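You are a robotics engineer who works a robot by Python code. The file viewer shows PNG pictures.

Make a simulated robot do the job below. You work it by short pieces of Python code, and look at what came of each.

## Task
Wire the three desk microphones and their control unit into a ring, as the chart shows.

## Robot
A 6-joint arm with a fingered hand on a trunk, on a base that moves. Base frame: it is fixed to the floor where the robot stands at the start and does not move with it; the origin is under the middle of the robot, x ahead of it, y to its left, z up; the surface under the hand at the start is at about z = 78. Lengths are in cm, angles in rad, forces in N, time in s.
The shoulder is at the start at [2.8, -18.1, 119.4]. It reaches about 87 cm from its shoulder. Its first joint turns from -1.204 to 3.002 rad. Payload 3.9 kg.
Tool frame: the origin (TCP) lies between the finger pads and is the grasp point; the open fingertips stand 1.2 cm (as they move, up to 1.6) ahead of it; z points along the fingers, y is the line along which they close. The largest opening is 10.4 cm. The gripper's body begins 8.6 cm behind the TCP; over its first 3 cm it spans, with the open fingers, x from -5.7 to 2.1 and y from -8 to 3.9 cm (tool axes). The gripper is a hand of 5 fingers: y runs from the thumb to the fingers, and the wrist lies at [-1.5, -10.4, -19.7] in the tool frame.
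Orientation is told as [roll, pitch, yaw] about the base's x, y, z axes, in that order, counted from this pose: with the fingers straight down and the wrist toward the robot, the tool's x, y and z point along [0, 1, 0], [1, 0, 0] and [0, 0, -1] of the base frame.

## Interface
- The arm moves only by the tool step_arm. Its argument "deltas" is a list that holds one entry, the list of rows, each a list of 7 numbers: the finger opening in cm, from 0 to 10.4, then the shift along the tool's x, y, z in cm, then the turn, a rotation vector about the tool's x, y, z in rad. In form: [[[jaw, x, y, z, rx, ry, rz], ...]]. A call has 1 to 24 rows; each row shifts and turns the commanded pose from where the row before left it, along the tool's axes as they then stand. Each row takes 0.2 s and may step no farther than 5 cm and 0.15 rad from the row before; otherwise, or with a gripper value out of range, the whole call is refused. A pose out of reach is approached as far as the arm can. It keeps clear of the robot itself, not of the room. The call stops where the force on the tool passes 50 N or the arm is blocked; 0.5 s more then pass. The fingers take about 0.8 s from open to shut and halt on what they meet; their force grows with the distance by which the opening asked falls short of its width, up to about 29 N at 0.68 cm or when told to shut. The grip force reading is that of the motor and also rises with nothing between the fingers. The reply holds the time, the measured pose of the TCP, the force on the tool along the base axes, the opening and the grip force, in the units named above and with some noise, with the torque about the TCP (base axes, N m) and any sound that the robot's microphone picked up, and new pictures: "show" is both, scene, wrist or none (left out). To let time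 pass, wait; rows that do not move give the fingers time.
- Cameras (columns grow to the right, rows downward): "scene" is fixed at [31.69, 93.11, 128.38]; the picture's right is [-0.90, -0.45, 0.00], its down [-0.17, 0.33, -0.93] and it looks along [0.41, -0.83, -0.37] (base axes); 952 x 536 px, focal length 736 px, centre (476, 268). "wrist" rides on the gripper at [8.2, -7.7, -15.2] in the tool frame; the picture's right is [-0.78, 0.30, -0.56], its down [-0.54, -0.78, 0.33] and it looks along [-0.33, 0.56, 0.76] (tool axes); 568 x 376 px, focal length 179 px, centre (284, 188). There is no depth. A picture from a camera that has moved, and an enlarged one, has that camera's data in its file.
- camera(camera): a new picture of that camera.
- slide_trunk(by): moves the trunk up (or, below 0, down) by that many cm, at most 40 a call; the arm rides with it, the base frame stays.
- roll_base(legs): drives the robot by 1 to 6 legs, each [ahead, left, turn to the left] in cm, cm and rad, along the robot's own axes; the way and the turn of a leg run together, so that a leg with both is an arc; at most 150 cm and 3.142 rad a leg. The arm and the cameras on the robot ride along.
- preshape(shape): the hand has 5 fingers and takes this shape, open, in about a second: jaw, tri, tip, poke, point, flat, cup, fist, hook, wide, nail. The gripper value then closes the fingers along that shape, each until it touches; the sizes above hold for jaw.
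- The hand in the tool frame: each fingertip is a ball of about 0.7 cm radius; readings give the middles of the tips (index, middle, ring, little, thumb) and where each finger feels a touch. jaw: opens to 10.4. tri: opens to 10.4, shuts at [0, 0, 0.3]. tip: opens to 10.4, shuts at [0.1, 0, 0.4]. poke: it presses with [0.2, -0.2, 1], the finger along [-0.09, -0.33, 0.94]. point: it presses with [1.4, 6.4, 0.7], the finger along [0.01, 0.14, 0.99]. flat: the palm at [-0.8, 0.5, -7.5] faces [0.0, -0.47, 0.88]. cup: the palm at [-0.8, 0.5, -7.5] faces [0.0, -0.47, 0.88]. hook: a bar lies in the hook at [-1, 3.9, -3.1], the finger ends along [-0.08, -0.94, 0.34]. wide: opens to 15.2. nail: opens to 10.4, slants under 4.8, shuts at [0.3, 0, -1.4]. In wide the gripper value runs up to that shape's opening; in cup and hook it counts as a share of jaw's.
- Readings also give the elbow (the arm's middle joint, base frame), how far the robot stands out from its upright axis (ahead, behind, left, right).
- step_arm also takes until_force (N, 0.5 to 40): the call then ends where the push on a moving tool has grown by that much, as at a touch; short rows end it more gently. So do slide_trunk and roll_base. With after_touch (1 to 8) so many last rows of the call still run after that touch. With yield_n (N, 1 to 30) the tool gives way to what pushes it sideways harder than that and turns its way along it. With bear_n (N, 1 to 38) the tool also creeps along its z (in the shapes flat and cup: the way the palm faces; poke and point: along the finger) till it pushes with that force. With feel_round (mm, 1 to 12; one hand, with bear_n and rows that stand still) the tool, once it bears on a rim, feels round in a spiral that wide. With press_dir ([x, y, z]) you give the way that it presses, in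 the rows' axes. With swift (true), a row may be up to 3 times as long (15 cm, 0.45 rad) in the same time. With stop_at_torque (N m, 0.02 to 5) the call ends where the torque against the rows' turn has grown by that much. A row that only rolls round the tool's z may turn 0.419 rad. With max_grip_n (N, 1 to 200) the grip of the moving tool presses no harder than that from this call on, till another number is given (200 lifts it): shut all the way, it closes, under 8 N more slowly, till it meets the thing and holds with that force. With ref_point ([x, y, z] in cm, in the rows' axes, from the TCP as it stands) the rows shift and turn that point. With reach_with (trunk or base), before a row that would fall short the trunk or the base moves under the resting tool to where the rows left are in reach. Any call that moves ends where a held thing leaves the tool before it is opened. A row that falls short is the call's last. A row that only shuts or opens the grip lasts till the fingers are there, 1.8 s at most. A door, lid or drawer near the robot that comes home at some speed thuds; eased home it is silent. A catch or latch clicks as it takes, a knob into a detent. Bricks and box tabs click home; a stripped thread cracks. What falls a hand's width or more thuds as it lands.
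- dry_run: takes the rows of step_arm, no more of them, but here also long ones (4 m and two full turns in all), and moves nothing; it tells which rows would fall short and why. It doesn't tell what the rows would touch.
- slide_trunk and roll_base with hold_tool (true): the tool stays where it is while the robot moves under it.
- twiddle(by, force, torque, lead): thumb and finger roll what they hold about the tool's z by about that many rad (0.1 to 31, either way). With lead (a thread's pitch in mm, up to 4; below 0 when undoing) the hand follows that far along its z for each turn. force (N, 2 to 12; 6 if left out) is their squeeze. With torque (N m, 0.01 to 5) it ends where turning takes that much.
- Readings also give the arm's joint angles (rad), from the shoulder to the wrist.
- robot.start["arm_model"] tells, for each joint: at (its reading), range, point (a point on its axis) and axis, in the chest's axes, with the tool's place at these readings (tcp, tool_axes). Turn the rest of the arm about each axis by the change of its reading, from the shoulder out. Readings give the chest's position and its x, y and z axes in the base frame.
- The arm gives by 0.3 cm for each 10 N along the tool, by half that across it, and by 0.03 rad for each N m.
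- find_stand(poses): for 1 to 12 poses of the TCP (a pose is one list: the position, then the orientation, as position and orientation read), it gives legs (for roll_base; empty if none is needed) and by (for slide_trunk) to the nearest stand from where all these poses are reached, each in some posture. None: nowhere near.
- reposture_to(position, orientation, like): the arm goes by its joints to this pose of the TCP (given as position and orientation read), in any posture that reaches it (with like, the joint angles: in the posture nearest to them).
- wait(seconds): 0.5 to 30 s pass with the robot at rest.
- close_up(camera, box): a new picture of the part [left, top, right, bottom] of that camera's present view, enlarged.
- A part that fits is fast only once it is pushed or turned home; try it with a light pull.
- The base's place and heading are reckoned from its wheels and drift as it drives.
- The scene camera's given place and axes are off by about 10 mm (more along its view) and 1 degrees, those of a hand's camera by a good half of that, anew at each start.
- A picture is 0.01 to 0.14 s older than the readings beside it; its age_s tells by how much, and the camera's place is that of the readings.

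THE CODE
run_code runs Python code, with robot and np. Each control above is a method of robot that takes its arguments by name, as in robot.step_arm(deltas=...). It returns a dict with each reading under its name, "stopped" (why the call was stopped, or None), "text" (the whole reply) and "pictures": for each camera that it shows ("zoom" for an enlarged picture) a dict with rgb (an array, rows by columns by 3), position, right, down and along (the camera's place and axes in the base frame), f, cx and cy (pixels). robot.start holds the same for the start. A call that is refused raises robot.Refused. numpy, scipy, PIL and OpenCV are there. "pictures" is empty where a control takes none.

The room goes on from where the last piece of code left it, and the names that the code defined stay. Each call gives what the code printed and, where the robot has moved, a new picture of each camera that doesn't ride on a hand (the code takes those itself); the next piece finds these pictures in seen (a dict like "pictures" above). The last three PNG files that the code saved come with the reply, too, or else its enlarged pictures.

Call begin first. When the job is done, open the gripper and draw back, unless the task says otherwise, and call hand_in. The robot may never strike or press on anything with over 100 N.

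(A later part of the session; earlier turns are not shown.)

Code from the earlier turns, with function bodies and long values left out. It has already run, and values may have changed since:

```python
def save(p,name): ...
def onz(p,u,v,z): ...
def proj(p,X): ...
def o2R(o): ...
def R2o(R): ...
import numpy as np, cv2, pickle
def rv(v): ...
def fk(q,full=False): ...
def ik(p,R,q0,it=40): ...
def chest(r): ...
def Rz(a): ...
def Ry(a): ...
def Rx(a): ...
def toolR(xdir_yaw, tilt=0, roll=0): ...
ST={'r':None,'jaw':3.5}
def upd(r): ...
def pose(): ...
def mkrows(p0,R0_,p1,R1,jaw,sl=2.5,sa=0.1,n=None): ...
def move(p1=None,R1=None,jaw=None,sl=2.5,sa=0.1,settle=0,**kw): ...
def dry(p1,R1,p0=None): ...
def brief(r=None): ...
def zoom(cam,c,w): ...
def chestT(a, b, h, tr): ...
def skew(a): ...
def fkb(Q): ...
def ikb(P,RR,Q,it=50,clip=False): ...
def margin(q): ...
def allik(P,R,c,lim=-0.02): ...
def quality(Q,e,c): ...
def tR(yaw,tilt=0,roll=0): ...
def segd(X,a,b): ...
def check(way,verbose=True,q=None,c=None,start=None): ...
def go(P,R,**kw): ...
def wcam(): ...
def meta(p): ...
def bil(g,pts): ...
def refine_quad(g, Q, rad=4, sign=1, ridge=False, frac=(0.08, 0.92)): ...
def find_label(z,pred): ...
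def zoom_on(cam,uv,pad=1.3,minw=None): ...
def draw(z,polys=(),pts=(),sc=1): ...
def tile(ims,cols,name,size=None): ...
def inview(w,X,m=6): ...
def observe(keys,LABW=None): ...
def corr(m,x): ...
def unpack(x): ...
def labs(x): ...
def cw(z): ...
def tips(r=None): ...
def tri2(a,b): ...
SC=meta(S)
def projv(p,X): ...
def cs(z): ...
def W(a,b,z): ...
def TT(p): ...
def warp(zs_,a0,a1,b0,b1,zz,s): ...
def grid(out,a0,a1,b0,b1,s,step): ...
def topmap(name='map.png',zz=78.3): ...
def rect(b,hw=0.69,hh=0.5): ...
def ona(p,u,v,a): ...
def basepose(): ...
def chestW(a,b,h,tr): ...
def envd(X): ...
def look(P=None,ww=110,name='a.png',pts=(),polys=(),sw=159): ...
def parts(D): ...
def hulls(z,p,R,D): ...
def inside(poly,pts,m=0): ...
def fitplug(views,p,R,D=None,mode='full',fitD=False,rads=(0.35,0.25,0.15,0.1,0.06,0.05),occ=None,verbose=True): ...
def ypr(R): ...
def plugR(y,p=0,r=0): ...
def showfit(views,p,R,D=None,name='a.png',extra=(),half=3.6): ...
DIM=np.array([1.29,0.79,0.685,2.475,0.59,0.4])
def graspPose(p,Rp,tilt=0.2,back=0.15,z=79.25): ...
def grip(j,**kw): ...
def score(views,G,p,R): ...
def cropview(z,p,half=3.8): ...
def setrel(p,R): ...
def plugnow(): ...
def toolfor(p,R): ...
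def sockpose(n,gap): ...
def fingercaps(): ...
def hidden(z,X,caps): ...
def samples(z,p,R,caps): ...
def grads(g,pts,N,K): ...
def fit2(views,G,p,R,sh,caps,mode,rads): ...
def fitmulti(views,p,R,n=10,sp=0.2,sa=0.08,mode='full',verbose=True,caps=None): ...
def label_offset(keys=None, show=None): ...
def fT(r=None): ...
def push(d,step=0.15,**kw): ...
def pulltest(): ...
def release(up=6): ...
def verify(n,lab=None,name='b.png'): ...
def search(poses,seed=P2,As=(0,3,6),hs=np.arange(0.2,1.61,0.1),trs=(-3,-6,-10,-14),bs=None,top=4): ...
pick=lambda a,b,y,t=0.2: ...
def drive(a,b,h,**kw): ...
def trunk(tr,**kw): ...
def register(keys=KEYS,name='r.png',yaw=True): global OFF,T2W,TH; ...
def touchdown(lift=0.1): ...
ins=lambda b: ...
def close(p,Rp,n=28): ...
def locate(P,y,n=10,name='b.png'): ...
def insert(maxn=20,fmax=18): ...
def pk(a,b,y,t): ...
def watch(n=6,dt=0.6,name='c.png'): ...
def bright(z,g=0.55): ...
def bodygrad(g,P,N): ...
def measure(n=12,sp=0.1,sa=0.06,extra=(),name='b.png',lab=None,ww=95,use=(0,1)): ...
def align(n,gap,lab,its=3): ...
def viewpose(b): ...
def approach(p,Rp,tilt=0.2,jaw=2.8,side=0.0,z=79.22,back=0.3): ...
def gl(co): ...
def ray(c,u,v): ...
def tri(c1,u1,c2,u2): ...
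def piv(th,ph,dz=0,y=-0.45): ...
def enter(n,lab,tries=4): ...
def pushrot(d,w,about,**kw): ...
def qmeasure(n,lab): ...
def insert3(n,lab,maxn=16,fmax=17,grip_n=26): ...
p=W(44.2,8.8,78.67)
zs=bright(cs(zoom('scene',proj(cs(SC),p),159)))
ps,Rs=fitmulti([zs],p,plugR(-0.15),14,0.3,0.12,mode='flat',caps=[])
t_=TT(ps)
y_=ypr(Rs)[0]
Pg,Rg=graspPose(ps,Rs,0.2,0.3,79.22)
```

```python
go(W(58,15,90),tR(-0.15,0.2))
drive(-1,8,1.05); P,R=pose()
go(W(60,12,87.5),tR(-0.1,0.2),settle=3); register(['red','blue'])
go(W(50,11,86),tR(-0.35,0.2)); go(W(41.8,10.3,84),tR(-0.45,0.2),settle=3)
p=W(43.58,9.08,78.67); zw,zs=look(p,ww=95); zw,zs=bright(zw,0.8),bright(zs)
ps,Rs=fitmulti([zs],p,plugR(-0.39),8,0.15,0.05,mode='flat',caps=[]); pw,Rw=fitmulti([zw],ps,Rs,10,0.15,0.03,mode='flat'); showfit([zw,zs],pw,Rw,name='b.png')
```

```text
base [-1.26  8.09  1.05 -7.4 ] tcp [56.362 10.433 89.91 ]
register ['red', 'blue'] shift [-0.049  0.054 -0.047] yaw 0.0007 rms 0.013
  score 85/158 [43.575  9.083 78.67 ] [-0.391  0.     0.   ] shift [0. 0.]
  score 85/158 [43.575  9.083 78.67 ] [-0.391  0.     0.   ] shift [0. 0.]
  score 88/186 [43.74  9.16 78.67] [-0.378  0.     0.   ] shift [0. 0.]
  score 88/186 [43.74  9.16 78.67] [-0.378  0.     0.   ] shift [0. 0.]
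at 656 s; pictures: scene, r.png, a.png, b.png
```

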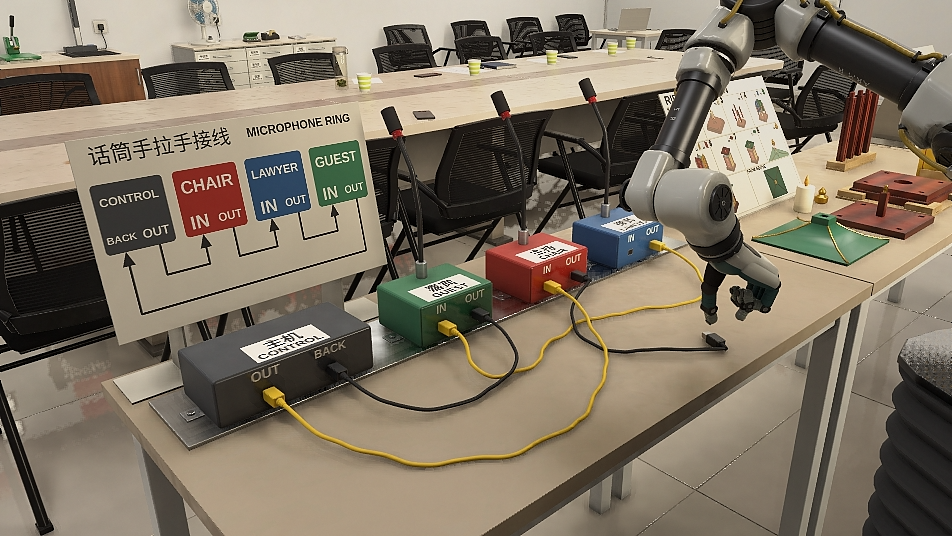

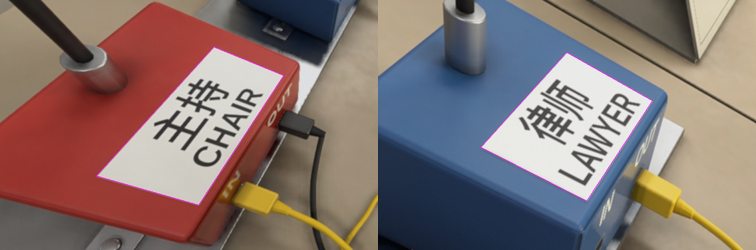

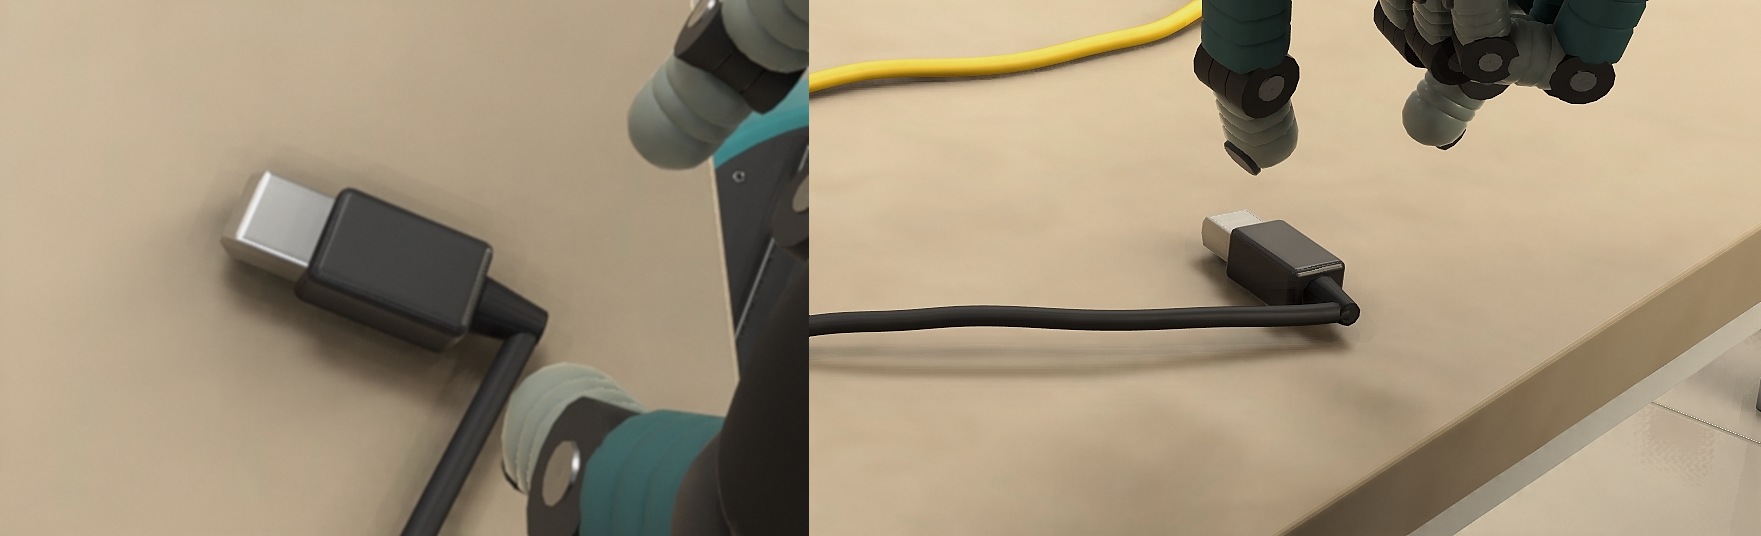

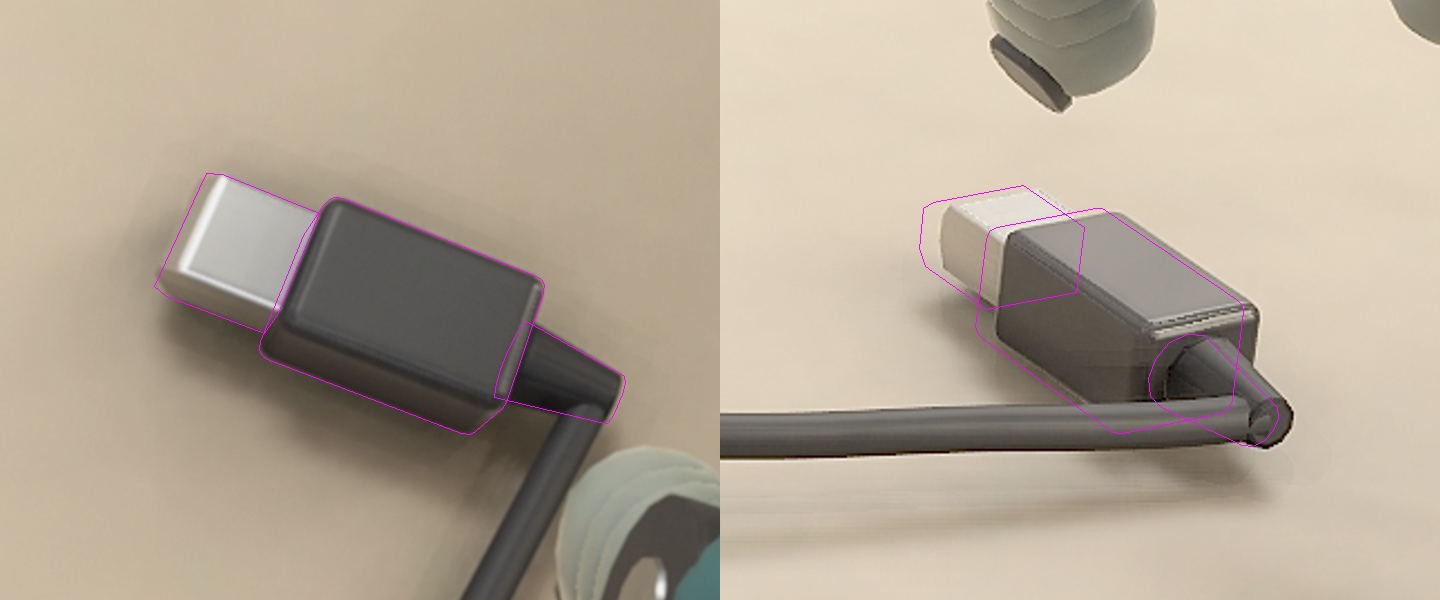

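```python
pq,Rq=pw,Rs
Pg,Rg=approach(pq,Rq,back=0.25); look(pq)
```

```text
miss [-0.085  0.009 -0.027] z 79.23 F [ 0.3  0.9 -0.8]
at 661 s; pictures: scene, a.png
```

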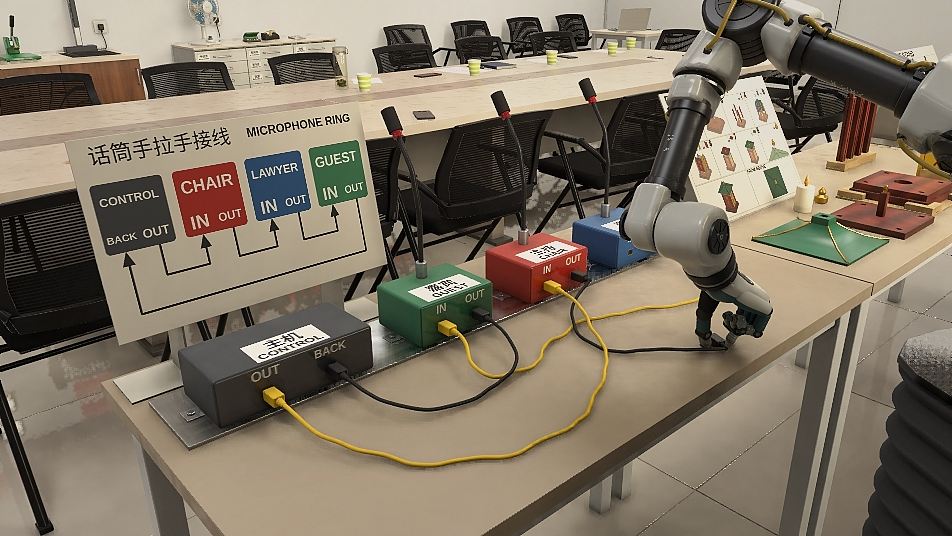

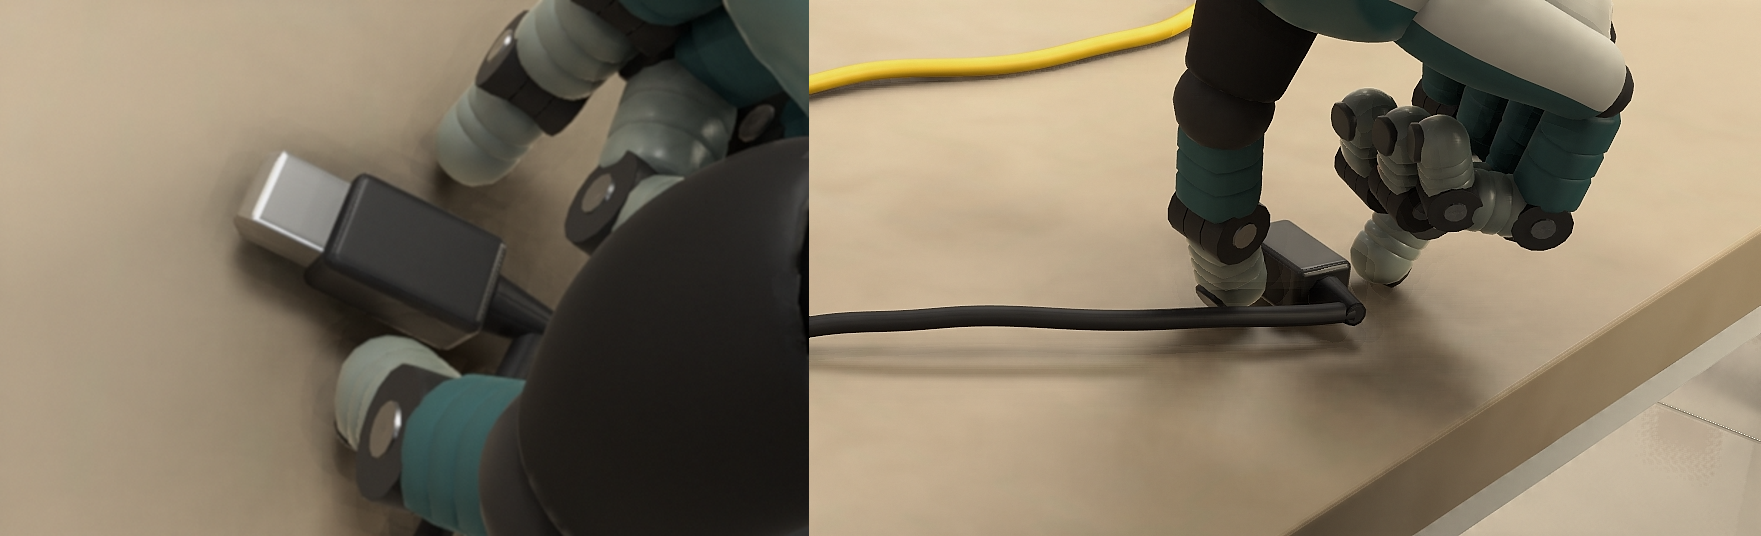

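```python
P,R=pose(); move(P+R[:,0]*0.08,R); close(pq,Rq,18); P,R=pose(); move(P+[0,0,3.5],R,sl=0.8,settle=3); p,R=measure()
```

```text
1.44 17.6 [0.21, 1.28, 0.25] [-0.06, -1.18, 0.17] [[0.19, 0.82, 0.24], None, None, None, [0.07, -0.59, 0.2]]
rel [ 0.166 -0.114  0.718] [-0.     0.201 -0.005]
  score 96/204 [43.486  8.698 82.283] [-0.334 -0.002  0.003] shift [ 0.054 -0.081]
  score 95/203 [43.485  8.7   82.282] [-0.334  0.     0.006] shift [ 0.055 -0.078]
rel [0.133 0.31  0.523] [0.058 0.199 0.009]
tip [45.895  7.862 82.288]
at 666 s; pictures: scene, a.png, b.png
```

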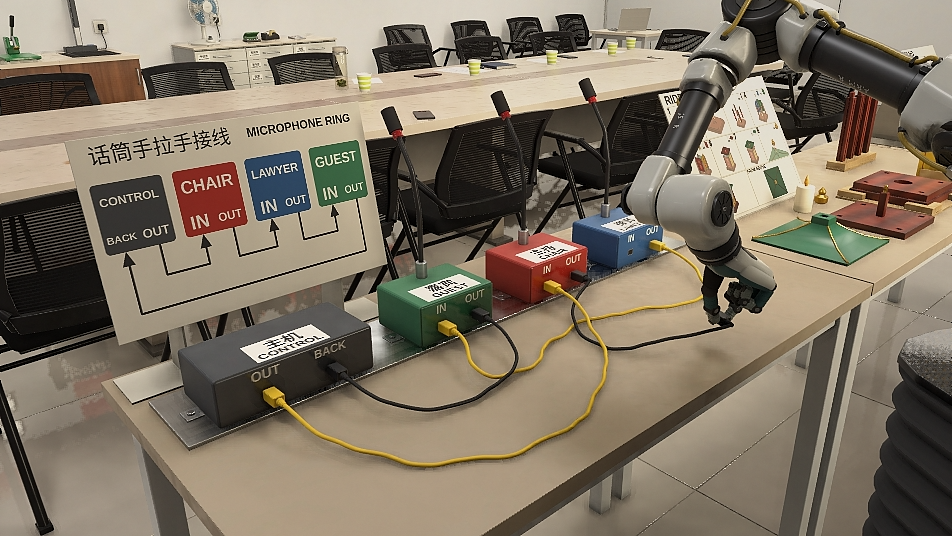

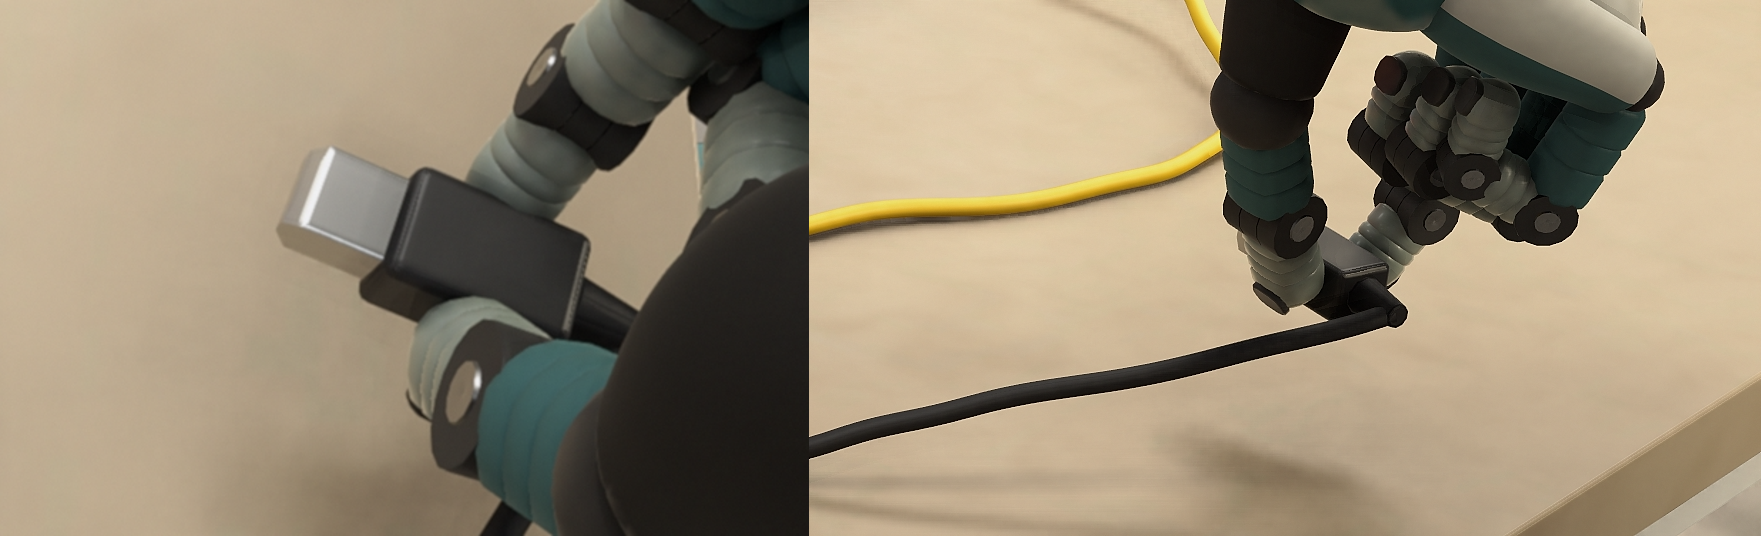

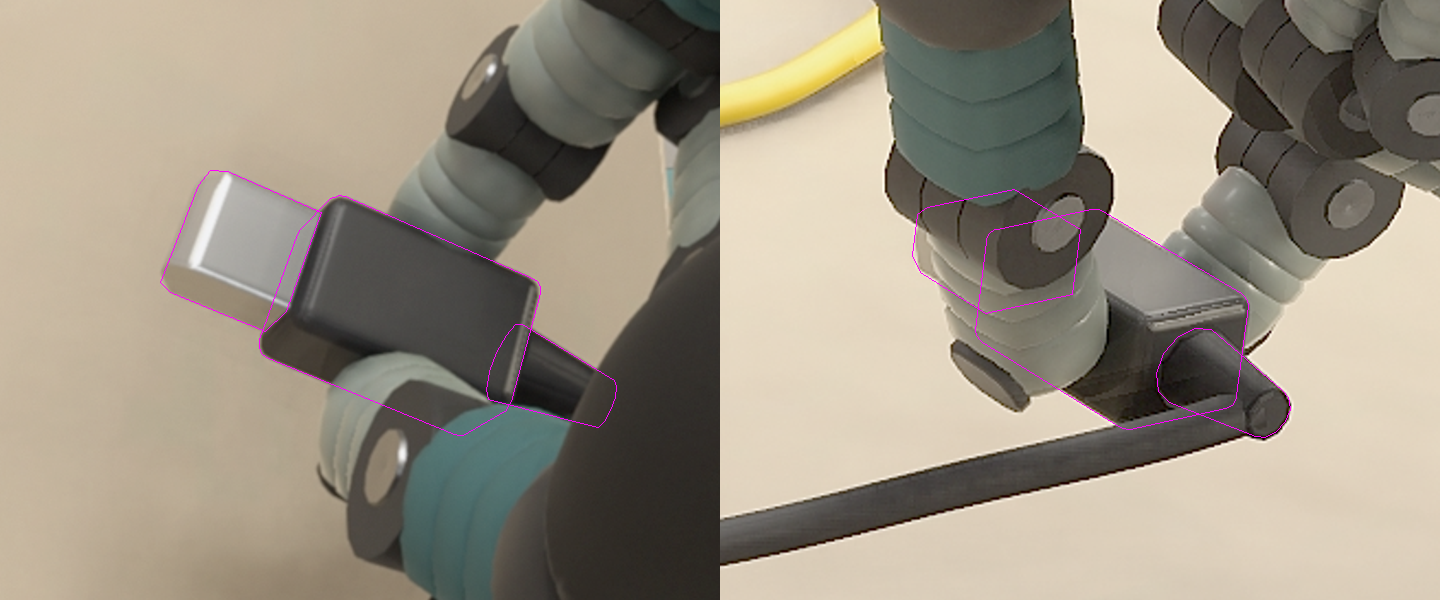

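```python
go(W(50,7,84),tR(-0.25,0.2),sl=1.0,sa=0.04); print(fT())
drive(1,7,0.83,until_force=5); print(fT(),ST['r']['gripper_width'])
go(W(55,-5.5,84.5),tR(-0.25,0.2),sl=1.0,sa=0.04,settle=2); print(fT()); topmap()
```

```text
quality -1.00 margin 0.08 {'table': 7.9, 'units': 17.5, 'mic': 19.8} [-0.17  1.65  1.96 -1.7   1.92  0.21]
Traceback (most recent call last):
  File "code136", line 1, in <module>
    go(W(50,7,84),tR(-0.25,0.2),sl=1.0,sa=0.04); print(fT())
    ~~^^^^^^^^^^^^^^^^^^^^^^^^^^^^^^^^^^^^^^^^^
RuntimeError: path check failed
at 666 s; pictures: none, as the robot has not moved
```

```python
go(W(51,10,84),tR(-0.38,0.2),sl=1.0,sa=0.04); print(fT())
drive(1,7,0.83,until_force=5); print(fT(),ST['r']['gripper_width'],TT(pose()[0])); topmap()
```

```text
[ 0.017 -0.316 -0.3  ]
base [ 1.52  6.9   0.83 -7.4 ] tcp [52.418 -2.561 84.06 ]
[0.006 1.077 0.   ] 1.43 [52.418 -2.561 84.06 ]
at 672 s; pictures: scene, map.png
```

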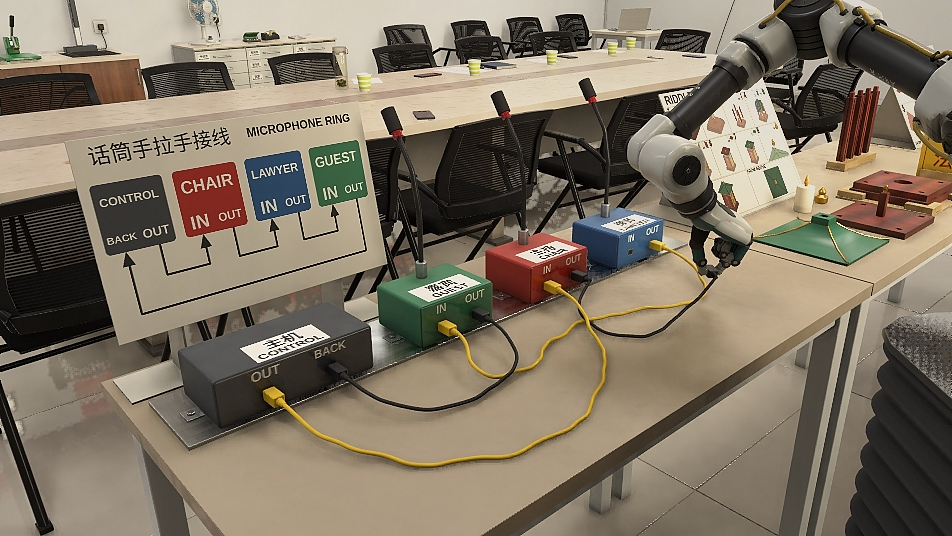

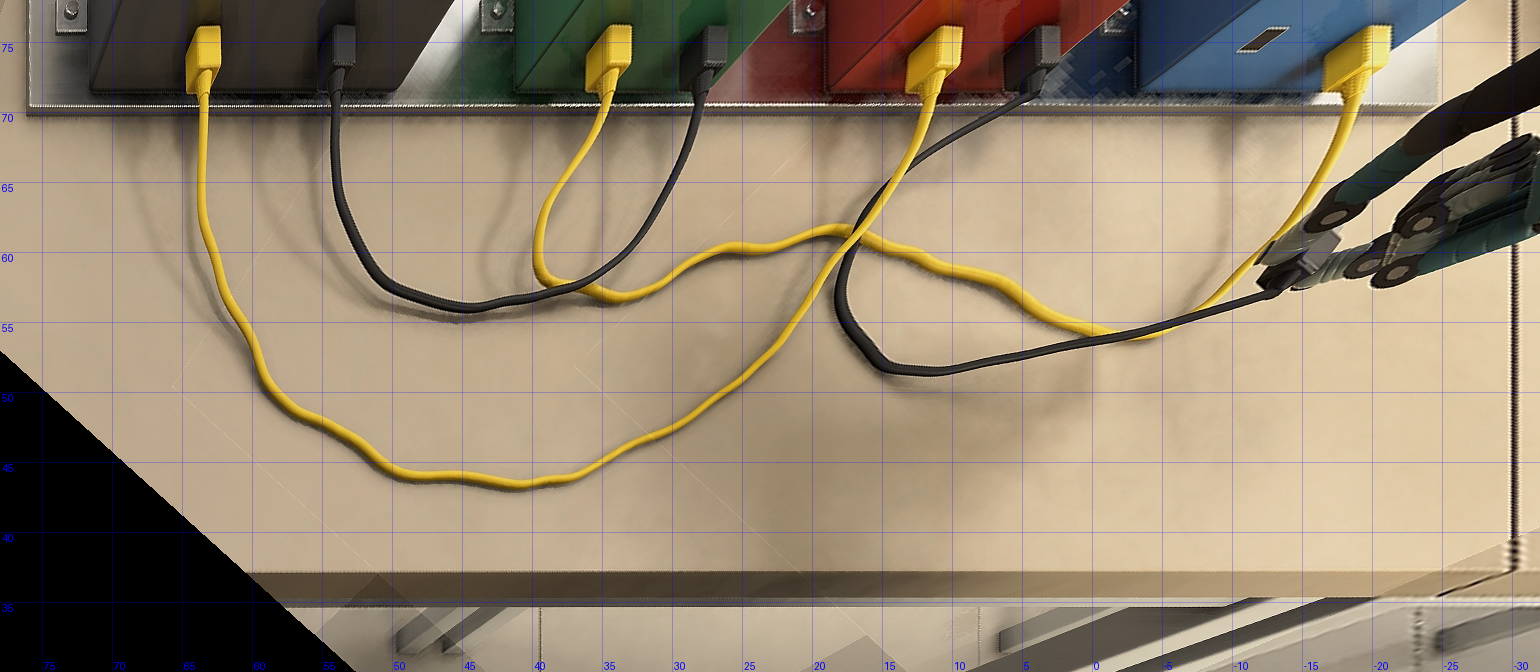

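```python
go(W(55,-11,84),tR(-0.55,0.2),sl=1.0,sa=0.04); print(fT())
go(W(61,-6,86.5),tR(-0.15,0.2),sl=1.0,sa=0.04,settle=3); print(fT())
register(['blue']); p,R=measure(lab='blue')
```

```text
quality -1.00 margin 0.25 {'table': 8.7, 'units': 13.0, 'mic': 13.6} [-0.3   1.78  1.79 -1.58  1.75  0.15]
Traceback (most recent call last):
  File "code138", line 1, in <module>
    go(W(55,-11,84),tR(-0.55,0.2),sl=1.0,sa=0.04); print(fT())
    ~~^^^^^^^^^^^^^^^^^^^^^^^^^^^^^^^^^^^^^^^^^^^
RuntimeError: path check failed
at 672 s; pictures: none, as the robot has not moved
```

```python
go(W(58,-7.5,85),tR(-0.5,0.2),sl=1.0,sa=0.04); print(fT())
go(W(62,-6,86),tR(-0.2,0.2),sl=1.0,sa=0.04,settle=3); print(fT())
register(['blue']); p,R=measure(lab='blue')
```

```text
[-0.465 -0.183 -0.5  ]
[-0.022  0.002 -0.47 ]
register ['blue'] shift [0.013 0.09  0.027] yaw 0.0003 rms 0.006
label edges 8 offset [-0.013  0.017  0.002] res [-0.002  0.003  0.002 -0.002 -0.002  0.006  0.004 -0.003]
  score 132/217 [62.389 -6.103 85.423] [-0.211 -0.026  0.003] shift [ 0.007 -0.029]
  score 132/217 [62.391 -6.103 85.424] [-0.21  -0.027  0.004] shift [ 0.005 -0.029]
rel [0.229 0.006 0.536] [-0.011  0.183  0.005]
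tip [64.881 -6.637 85.49 ]
at 676 s; pictures: scene, r.png, a.png, b.png
```

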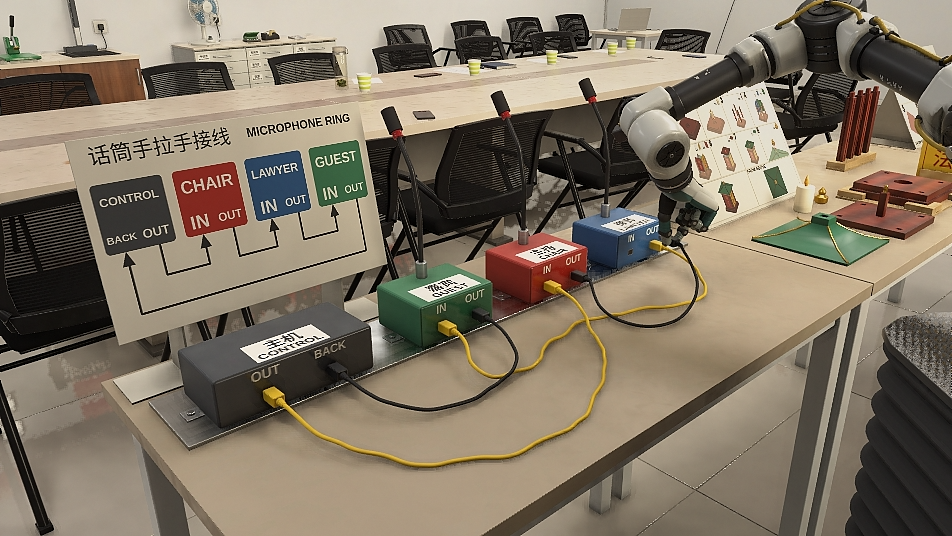

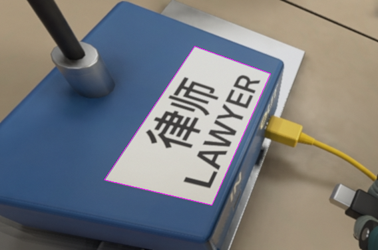

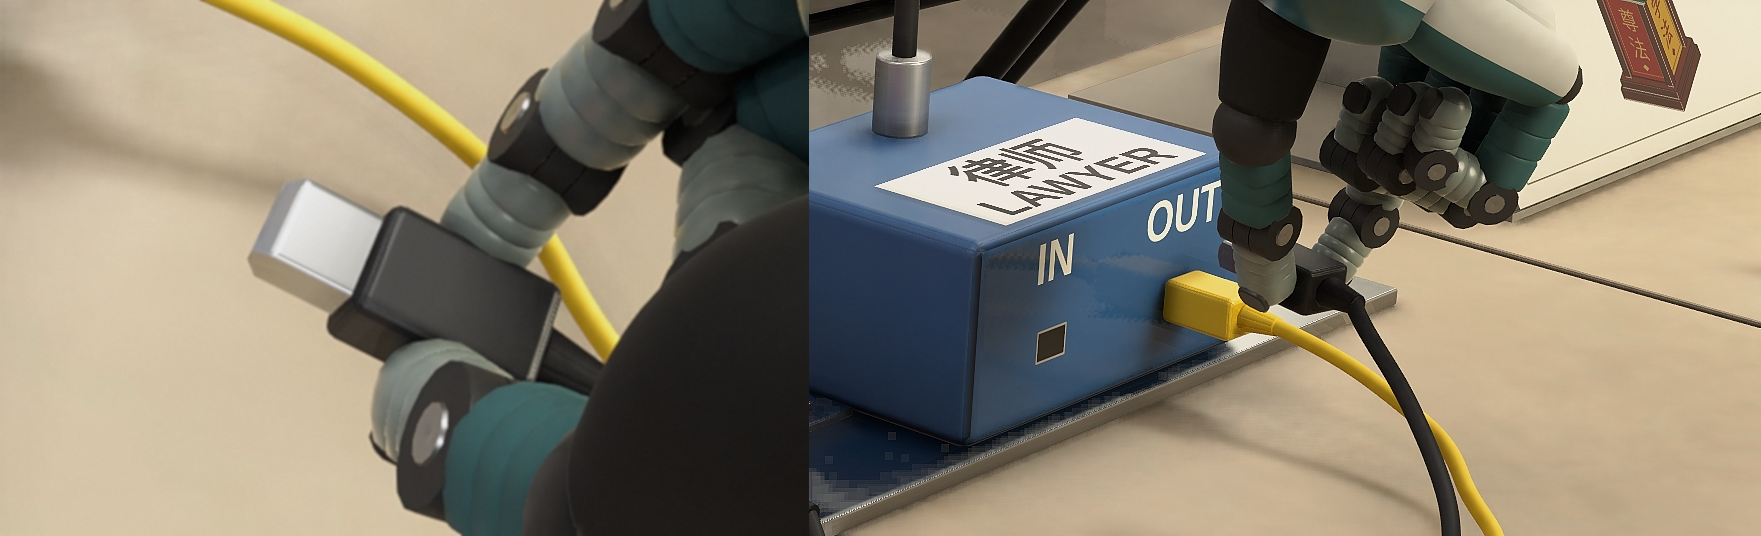

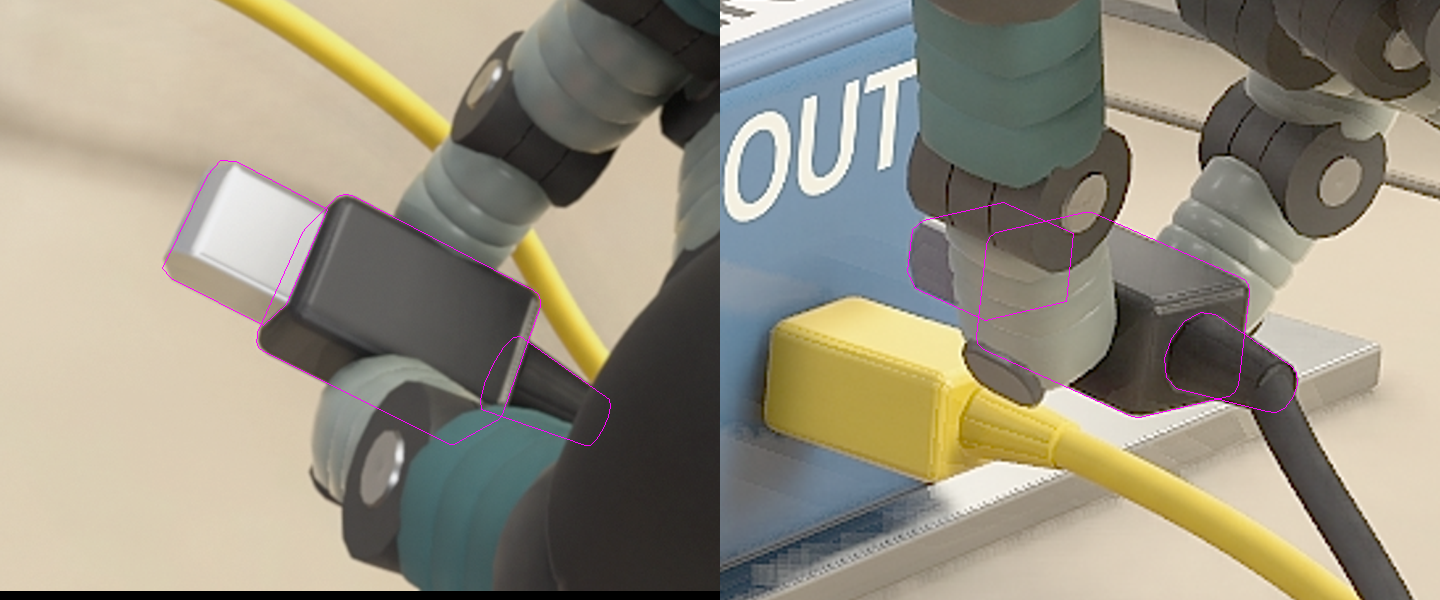

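```python
Pt,Rt=toolfor(*sockpose('LIN',2.2)); print(TT(Pt)); go(Pt+[0,0,1.5],Rt,sl=1.0,sa=0.05); go(Pt,Rt,sl=0.5,settle=3)
print(align('LIN',1.0,'blue',4))
```

```text
[65.503 -5.92  81.658]
label edges 8 offset [-0.032  0.161  0.06 ] res [-0.     0.006 -0.002  0.    -0.002  0.01   0.002  0.002]
  score 142/230 [65.767 -5.92  81.136] [-0.032  0.009  0.006] shift [-0.005 -0.032]
  score 142/230 [65.767 -5.92  81.136] [-0.032  0.009  0.006] shift [-0.005 -0.032]
rel [0.236 0.087 0.607] [-0.049  0.19   0.001]
tip [68.316 -6.003 81.114]
err [-2.259 -0.077 -0.059] [-0.032  0.009  0.006]
label edges 8 offset [0.016 0.091 0.096] res [-0.     0.003  0.001  0.003  0.002  0.007  0.005  0.002]
  score 140/236 [66.934 -5.844 81.196] [-0.027  0.009 -0.024] shift [ 0.002 -0.037]
  score 138/237 [66.934 -5.845 81.195] [-0.028  0.011 -0.021] shift [ 0.002 -0.037]
rel [0.319 0.061 0.554] [-0.059  0.198 -0.032]
tip [69.483 -5.914 81.172]
err [-1.092  0.012 -0.   ] [-0.027  0.009 -0.024]
True
at 681 s; pictures: scene, a.png, b.png
```

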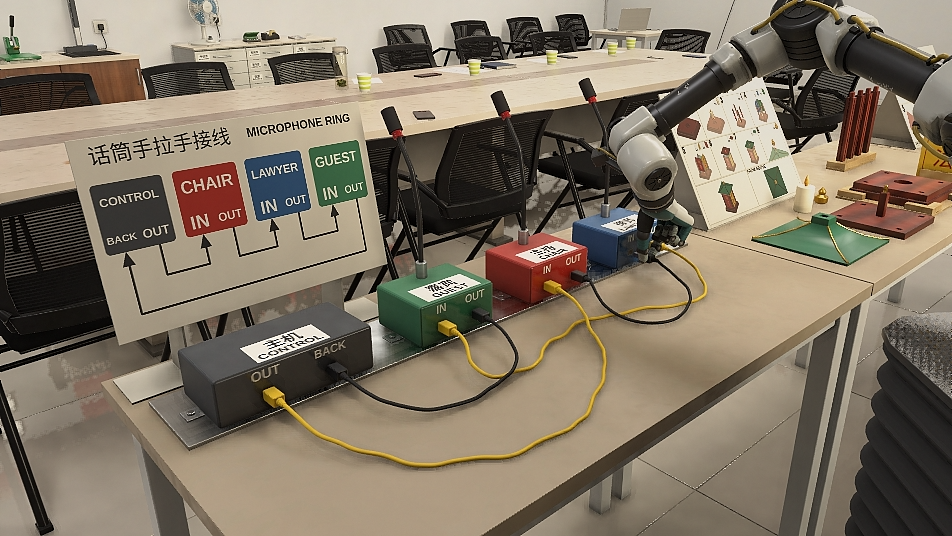

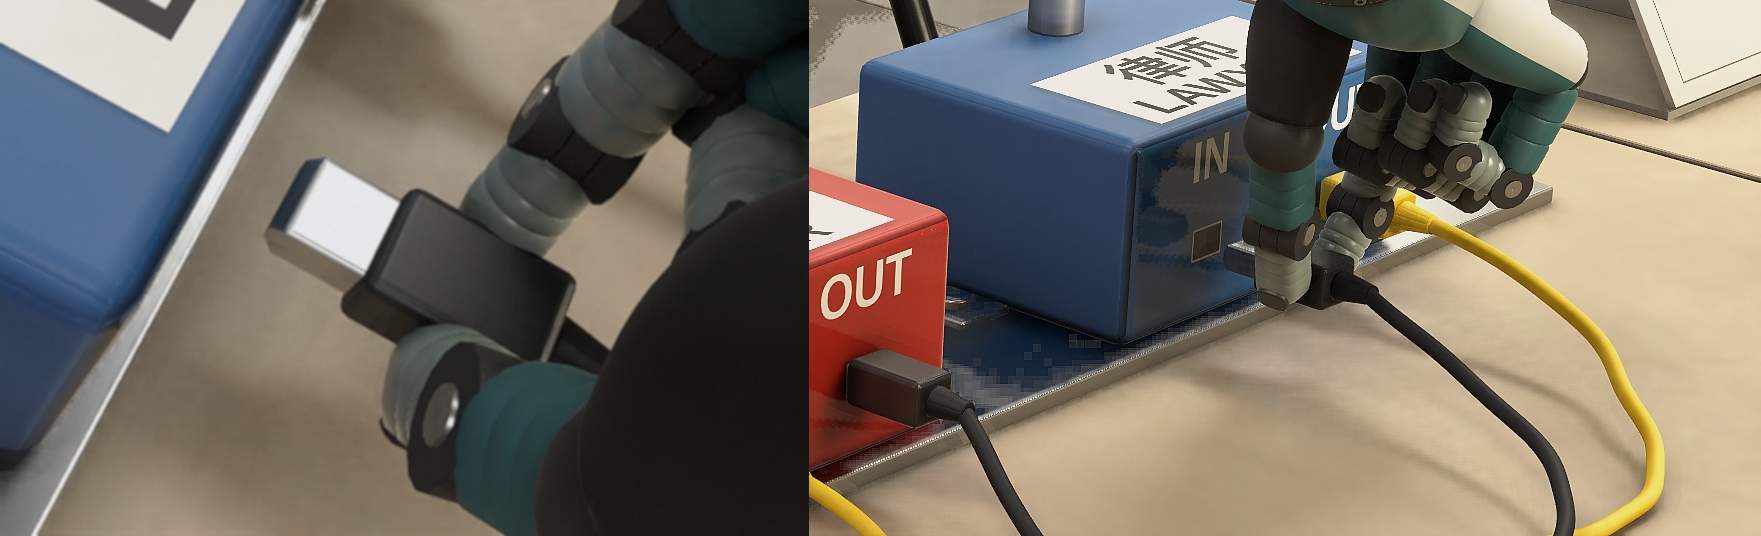

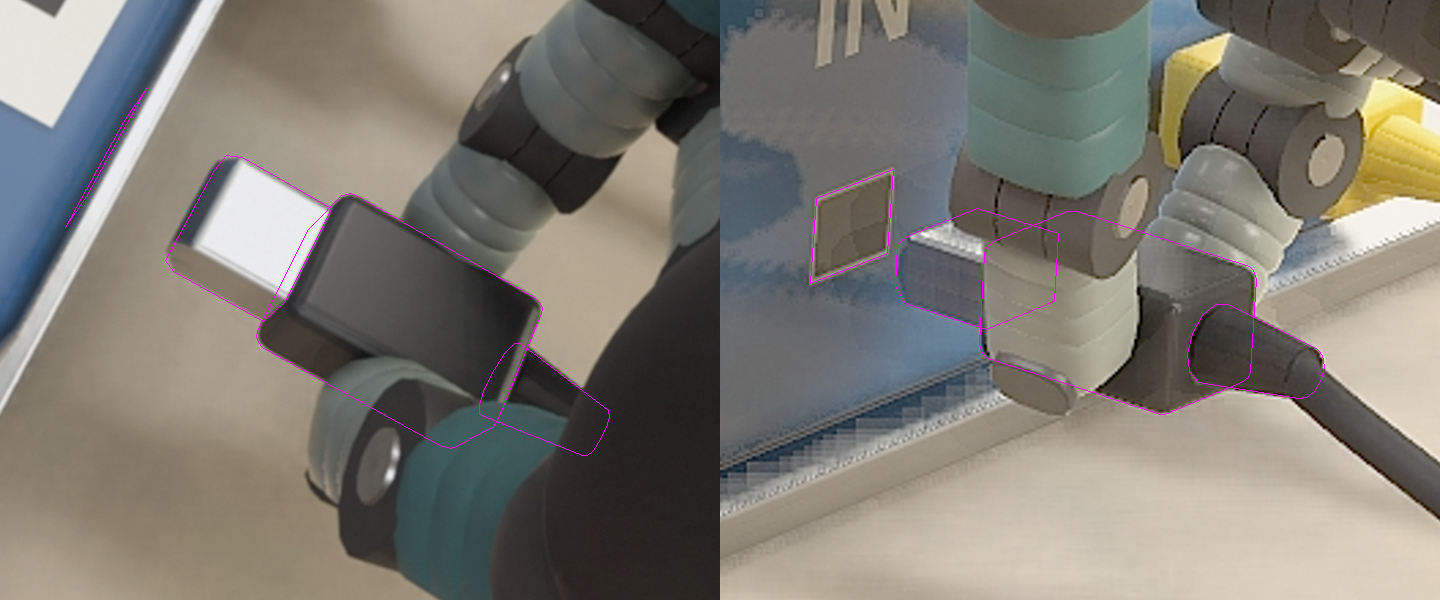

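```python
def insert3(n,lab,maxn=16,fmax=16,grip_n=26):
    snapped=False
    for i in range(maxn):
        p,R,e=qmeasure(n,lab); y,pi,ro=ypr(R); r=ST['r']; f=fT()
        print(i,'tip',e.round(2),'ypr',np.round([y,pi,ro],3),'F',f.round(1),'tips',r['fingertips'][0],r['fingertips'][4],'g',r['gripper_force'])
        if abs(y)>0.2 or abs(pi)>0.2: print('cocked'); break
        if f[0]<-fmax: print('force limit'); break
        if f[0]<-4 and e[0]<0.15: print('rim'); break
        if np.abs(e[1:]).max()>0.15: 
            if e[0]<0.6: print('off axis'); break
            y=pi=0
        w=np.array([0,-np.clip(0.8*pi,-0.03,0.03) if abs(pi)>0.025 else 0,-np.clip(0.9*y,-0.04,0.04) if abs(y)>0.012 else 0])
        fw=0.2 if f[0]>-8 else 0.14
        if abs(y)>0.07 or abs(pi)>0.08: fw=0.0
        sb=np.sign(f[1])*np.clip((abs(f[1])-1.5)*0.025,0,0.06) if abs(y)<0.025 else 0
        sz=np.sign(f[2])*np.clip((abs(f[2])-1.5)*0.025,0,0.06) if abs(pi)<0.03 else 0
        r=pushrot([fw,sb,sz],w,p+R[:,0]*DIM[3],until_force=8,max_grip_n=grip_n if e[0]>0.2 else 18)
        if 'snap' in r['text'] or 'click' in r['text']:
            snapped=True; print('SNAP',fT().round(1))
            for k in range(4):
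                if fT()[0]<-10.5: break
                push([0.12,0,0],until_force=6)
            break
    return snapped
ok=align('LIN',0.4,'blue',5)
if ok:
    push([0.6,0,0],step=0.25,until_force=2.5)
    sn=insert3('LIN','blue'); print(sn); look(plugnow()[0],name='c.png')
```

```text
label edges 8 offset [0.016 0.092 0.097] res [-0.     0.004  0.001  0.003  0.002  0.008  0.004  0.002]
  score 140/237 [66.94  -5.844 81.197] [-0.027  0.011 -0.026] shift [-0.003 -0.041]
  score 140/237 [66.94  -5.845 81.196] [-0.027  0.011 -0.026] shift [-0.003 -0.042]
rel [0.326 0.061 0.555] [-0.059  0.199 -0.035]
tip [69.489 -5.913 81.17 ]
err [-1.086  0.012 -0.003] [-0.027  0.011 -0.026]
label edges 8 offset [0.072 0.114 0.057] res [ 0.001  0.001  0.005 -0.001 -0.     0.004  0.008 -0.001]
  score 135/247 [67.636 -5.829 81.112] [ 0.006  0.008 -0.001] shift [-0.007 -0.041]
  score 135/247 [67.637 -5.831 81.111] [ 0.006  0.008 -0.001] shift [-0.008 -0.042]
rel [ 0.229 -0.157  0.567] [-0.049  0.207 -0.022]
tip [70.185 -5.814 81.093]
err [-0.39   0.112 -0.08 ] [ 0.006  0.008 -0.001]
label edges 8 offset [ 0.088  0.293 -0.001] res [-0.001 -0.001  0.009 -0.004 -0.004  0.002  0.011 -0.003]
  score 138/243 [67.644 -5.99  81.196] [ 0.008  0.008 -0.008] shift [ 0.006 -0.048]
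  score 138/243 [67.644 -5.99  81.195] [ 0.008  0.008 -0.007] shift [ 0.006 -0.048]
rel [ 0.179 -0.107  0.572] [-0.047  0.207 -0.026]
tip [70.194 -5.97  81.176]
err [-0.381 -0.045  0.003] [ 0.008  0.008 -0.008]
tcp [67.895 -6.026 81.75 ] F [-0.5  0.5 -0.1] tips [0.07, 1.26, 0.36] [0.09, -1.28, 0.21] g 17.9 []
0 tip [ 0.21  0.03 -0.  ] ypr [ 0.021  0.012 -0.011] F [-0.5  0.5 -0.1] tips [0.07, 1.26, 0.36] [0.09, -1.28, 0.21] g 17.9
1 tip [ 0.26 -0.02 -0.02] ypr [0.028 0.014 0.02 ] F [-2.  -0.9  0.4] tips [0.11, 1.22, 0.43] [0.05, -1.14, 0.27] g 26.5
2 tip [ 0.37 -0.03 -0.02] ypr [0.021 0.016 0.02 ] F [-3.9 -2.   1. ] tips [0.11, 1.22, 0.43] [-0.09, -1.14, 0.16] g 25.8
3 tip [0.62 0.01 0.01] ypr [-0.011  0.017  0.019] F [-3.7 -1.3  0.2] tips [0.11, 1.22, 0.43] [0.0, -1.18, 0.19] g 26.3
4 tip [ 0.7 -0.   0. ] ypr [-0.002  0.002  0.026] F [-6.1 -1.3  0.4] tips [0.11, 1.22, 0.43] [0.0, -1.18, 0.19] g 26.1
5 tip [0.77 0.01 0.  ] ypr [0.007 0.014 0.035] F [-9.  -1.9  1.1] tips [0.11, 1.22, 0.43] [-0.1, -1.22, 0.18] g 26.9
6 tip [ 0.86 -0.03 -0.02] ypr [0.017 0.022 0.038] F [-10.1  -0.7   0.9] tips [0.11, 1.22, 0.43] [-0.1, -1.22, 0.18] g 25.2
7 tip [0.9  0.05 0.02] ypr [0.019 0.02  0.041] F [-11.9  -1.2   0.5] tips [0.11, 1.22, 0.43] [-0.1, -1.22, 0.18] g 26.2
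8 tip [0.9  0.21 0.13] ypr [ 0.052 -0.015  0.058] F [-12.4  -1.8   1.2] tips [0.11, 1.22, 0.43] [0.04, -1.2, 0.2] g 25.8
SNAP [-11.   -1.9   0.9]
True
at 693 s; pictures: scene, a.png, b.png, c.png
```

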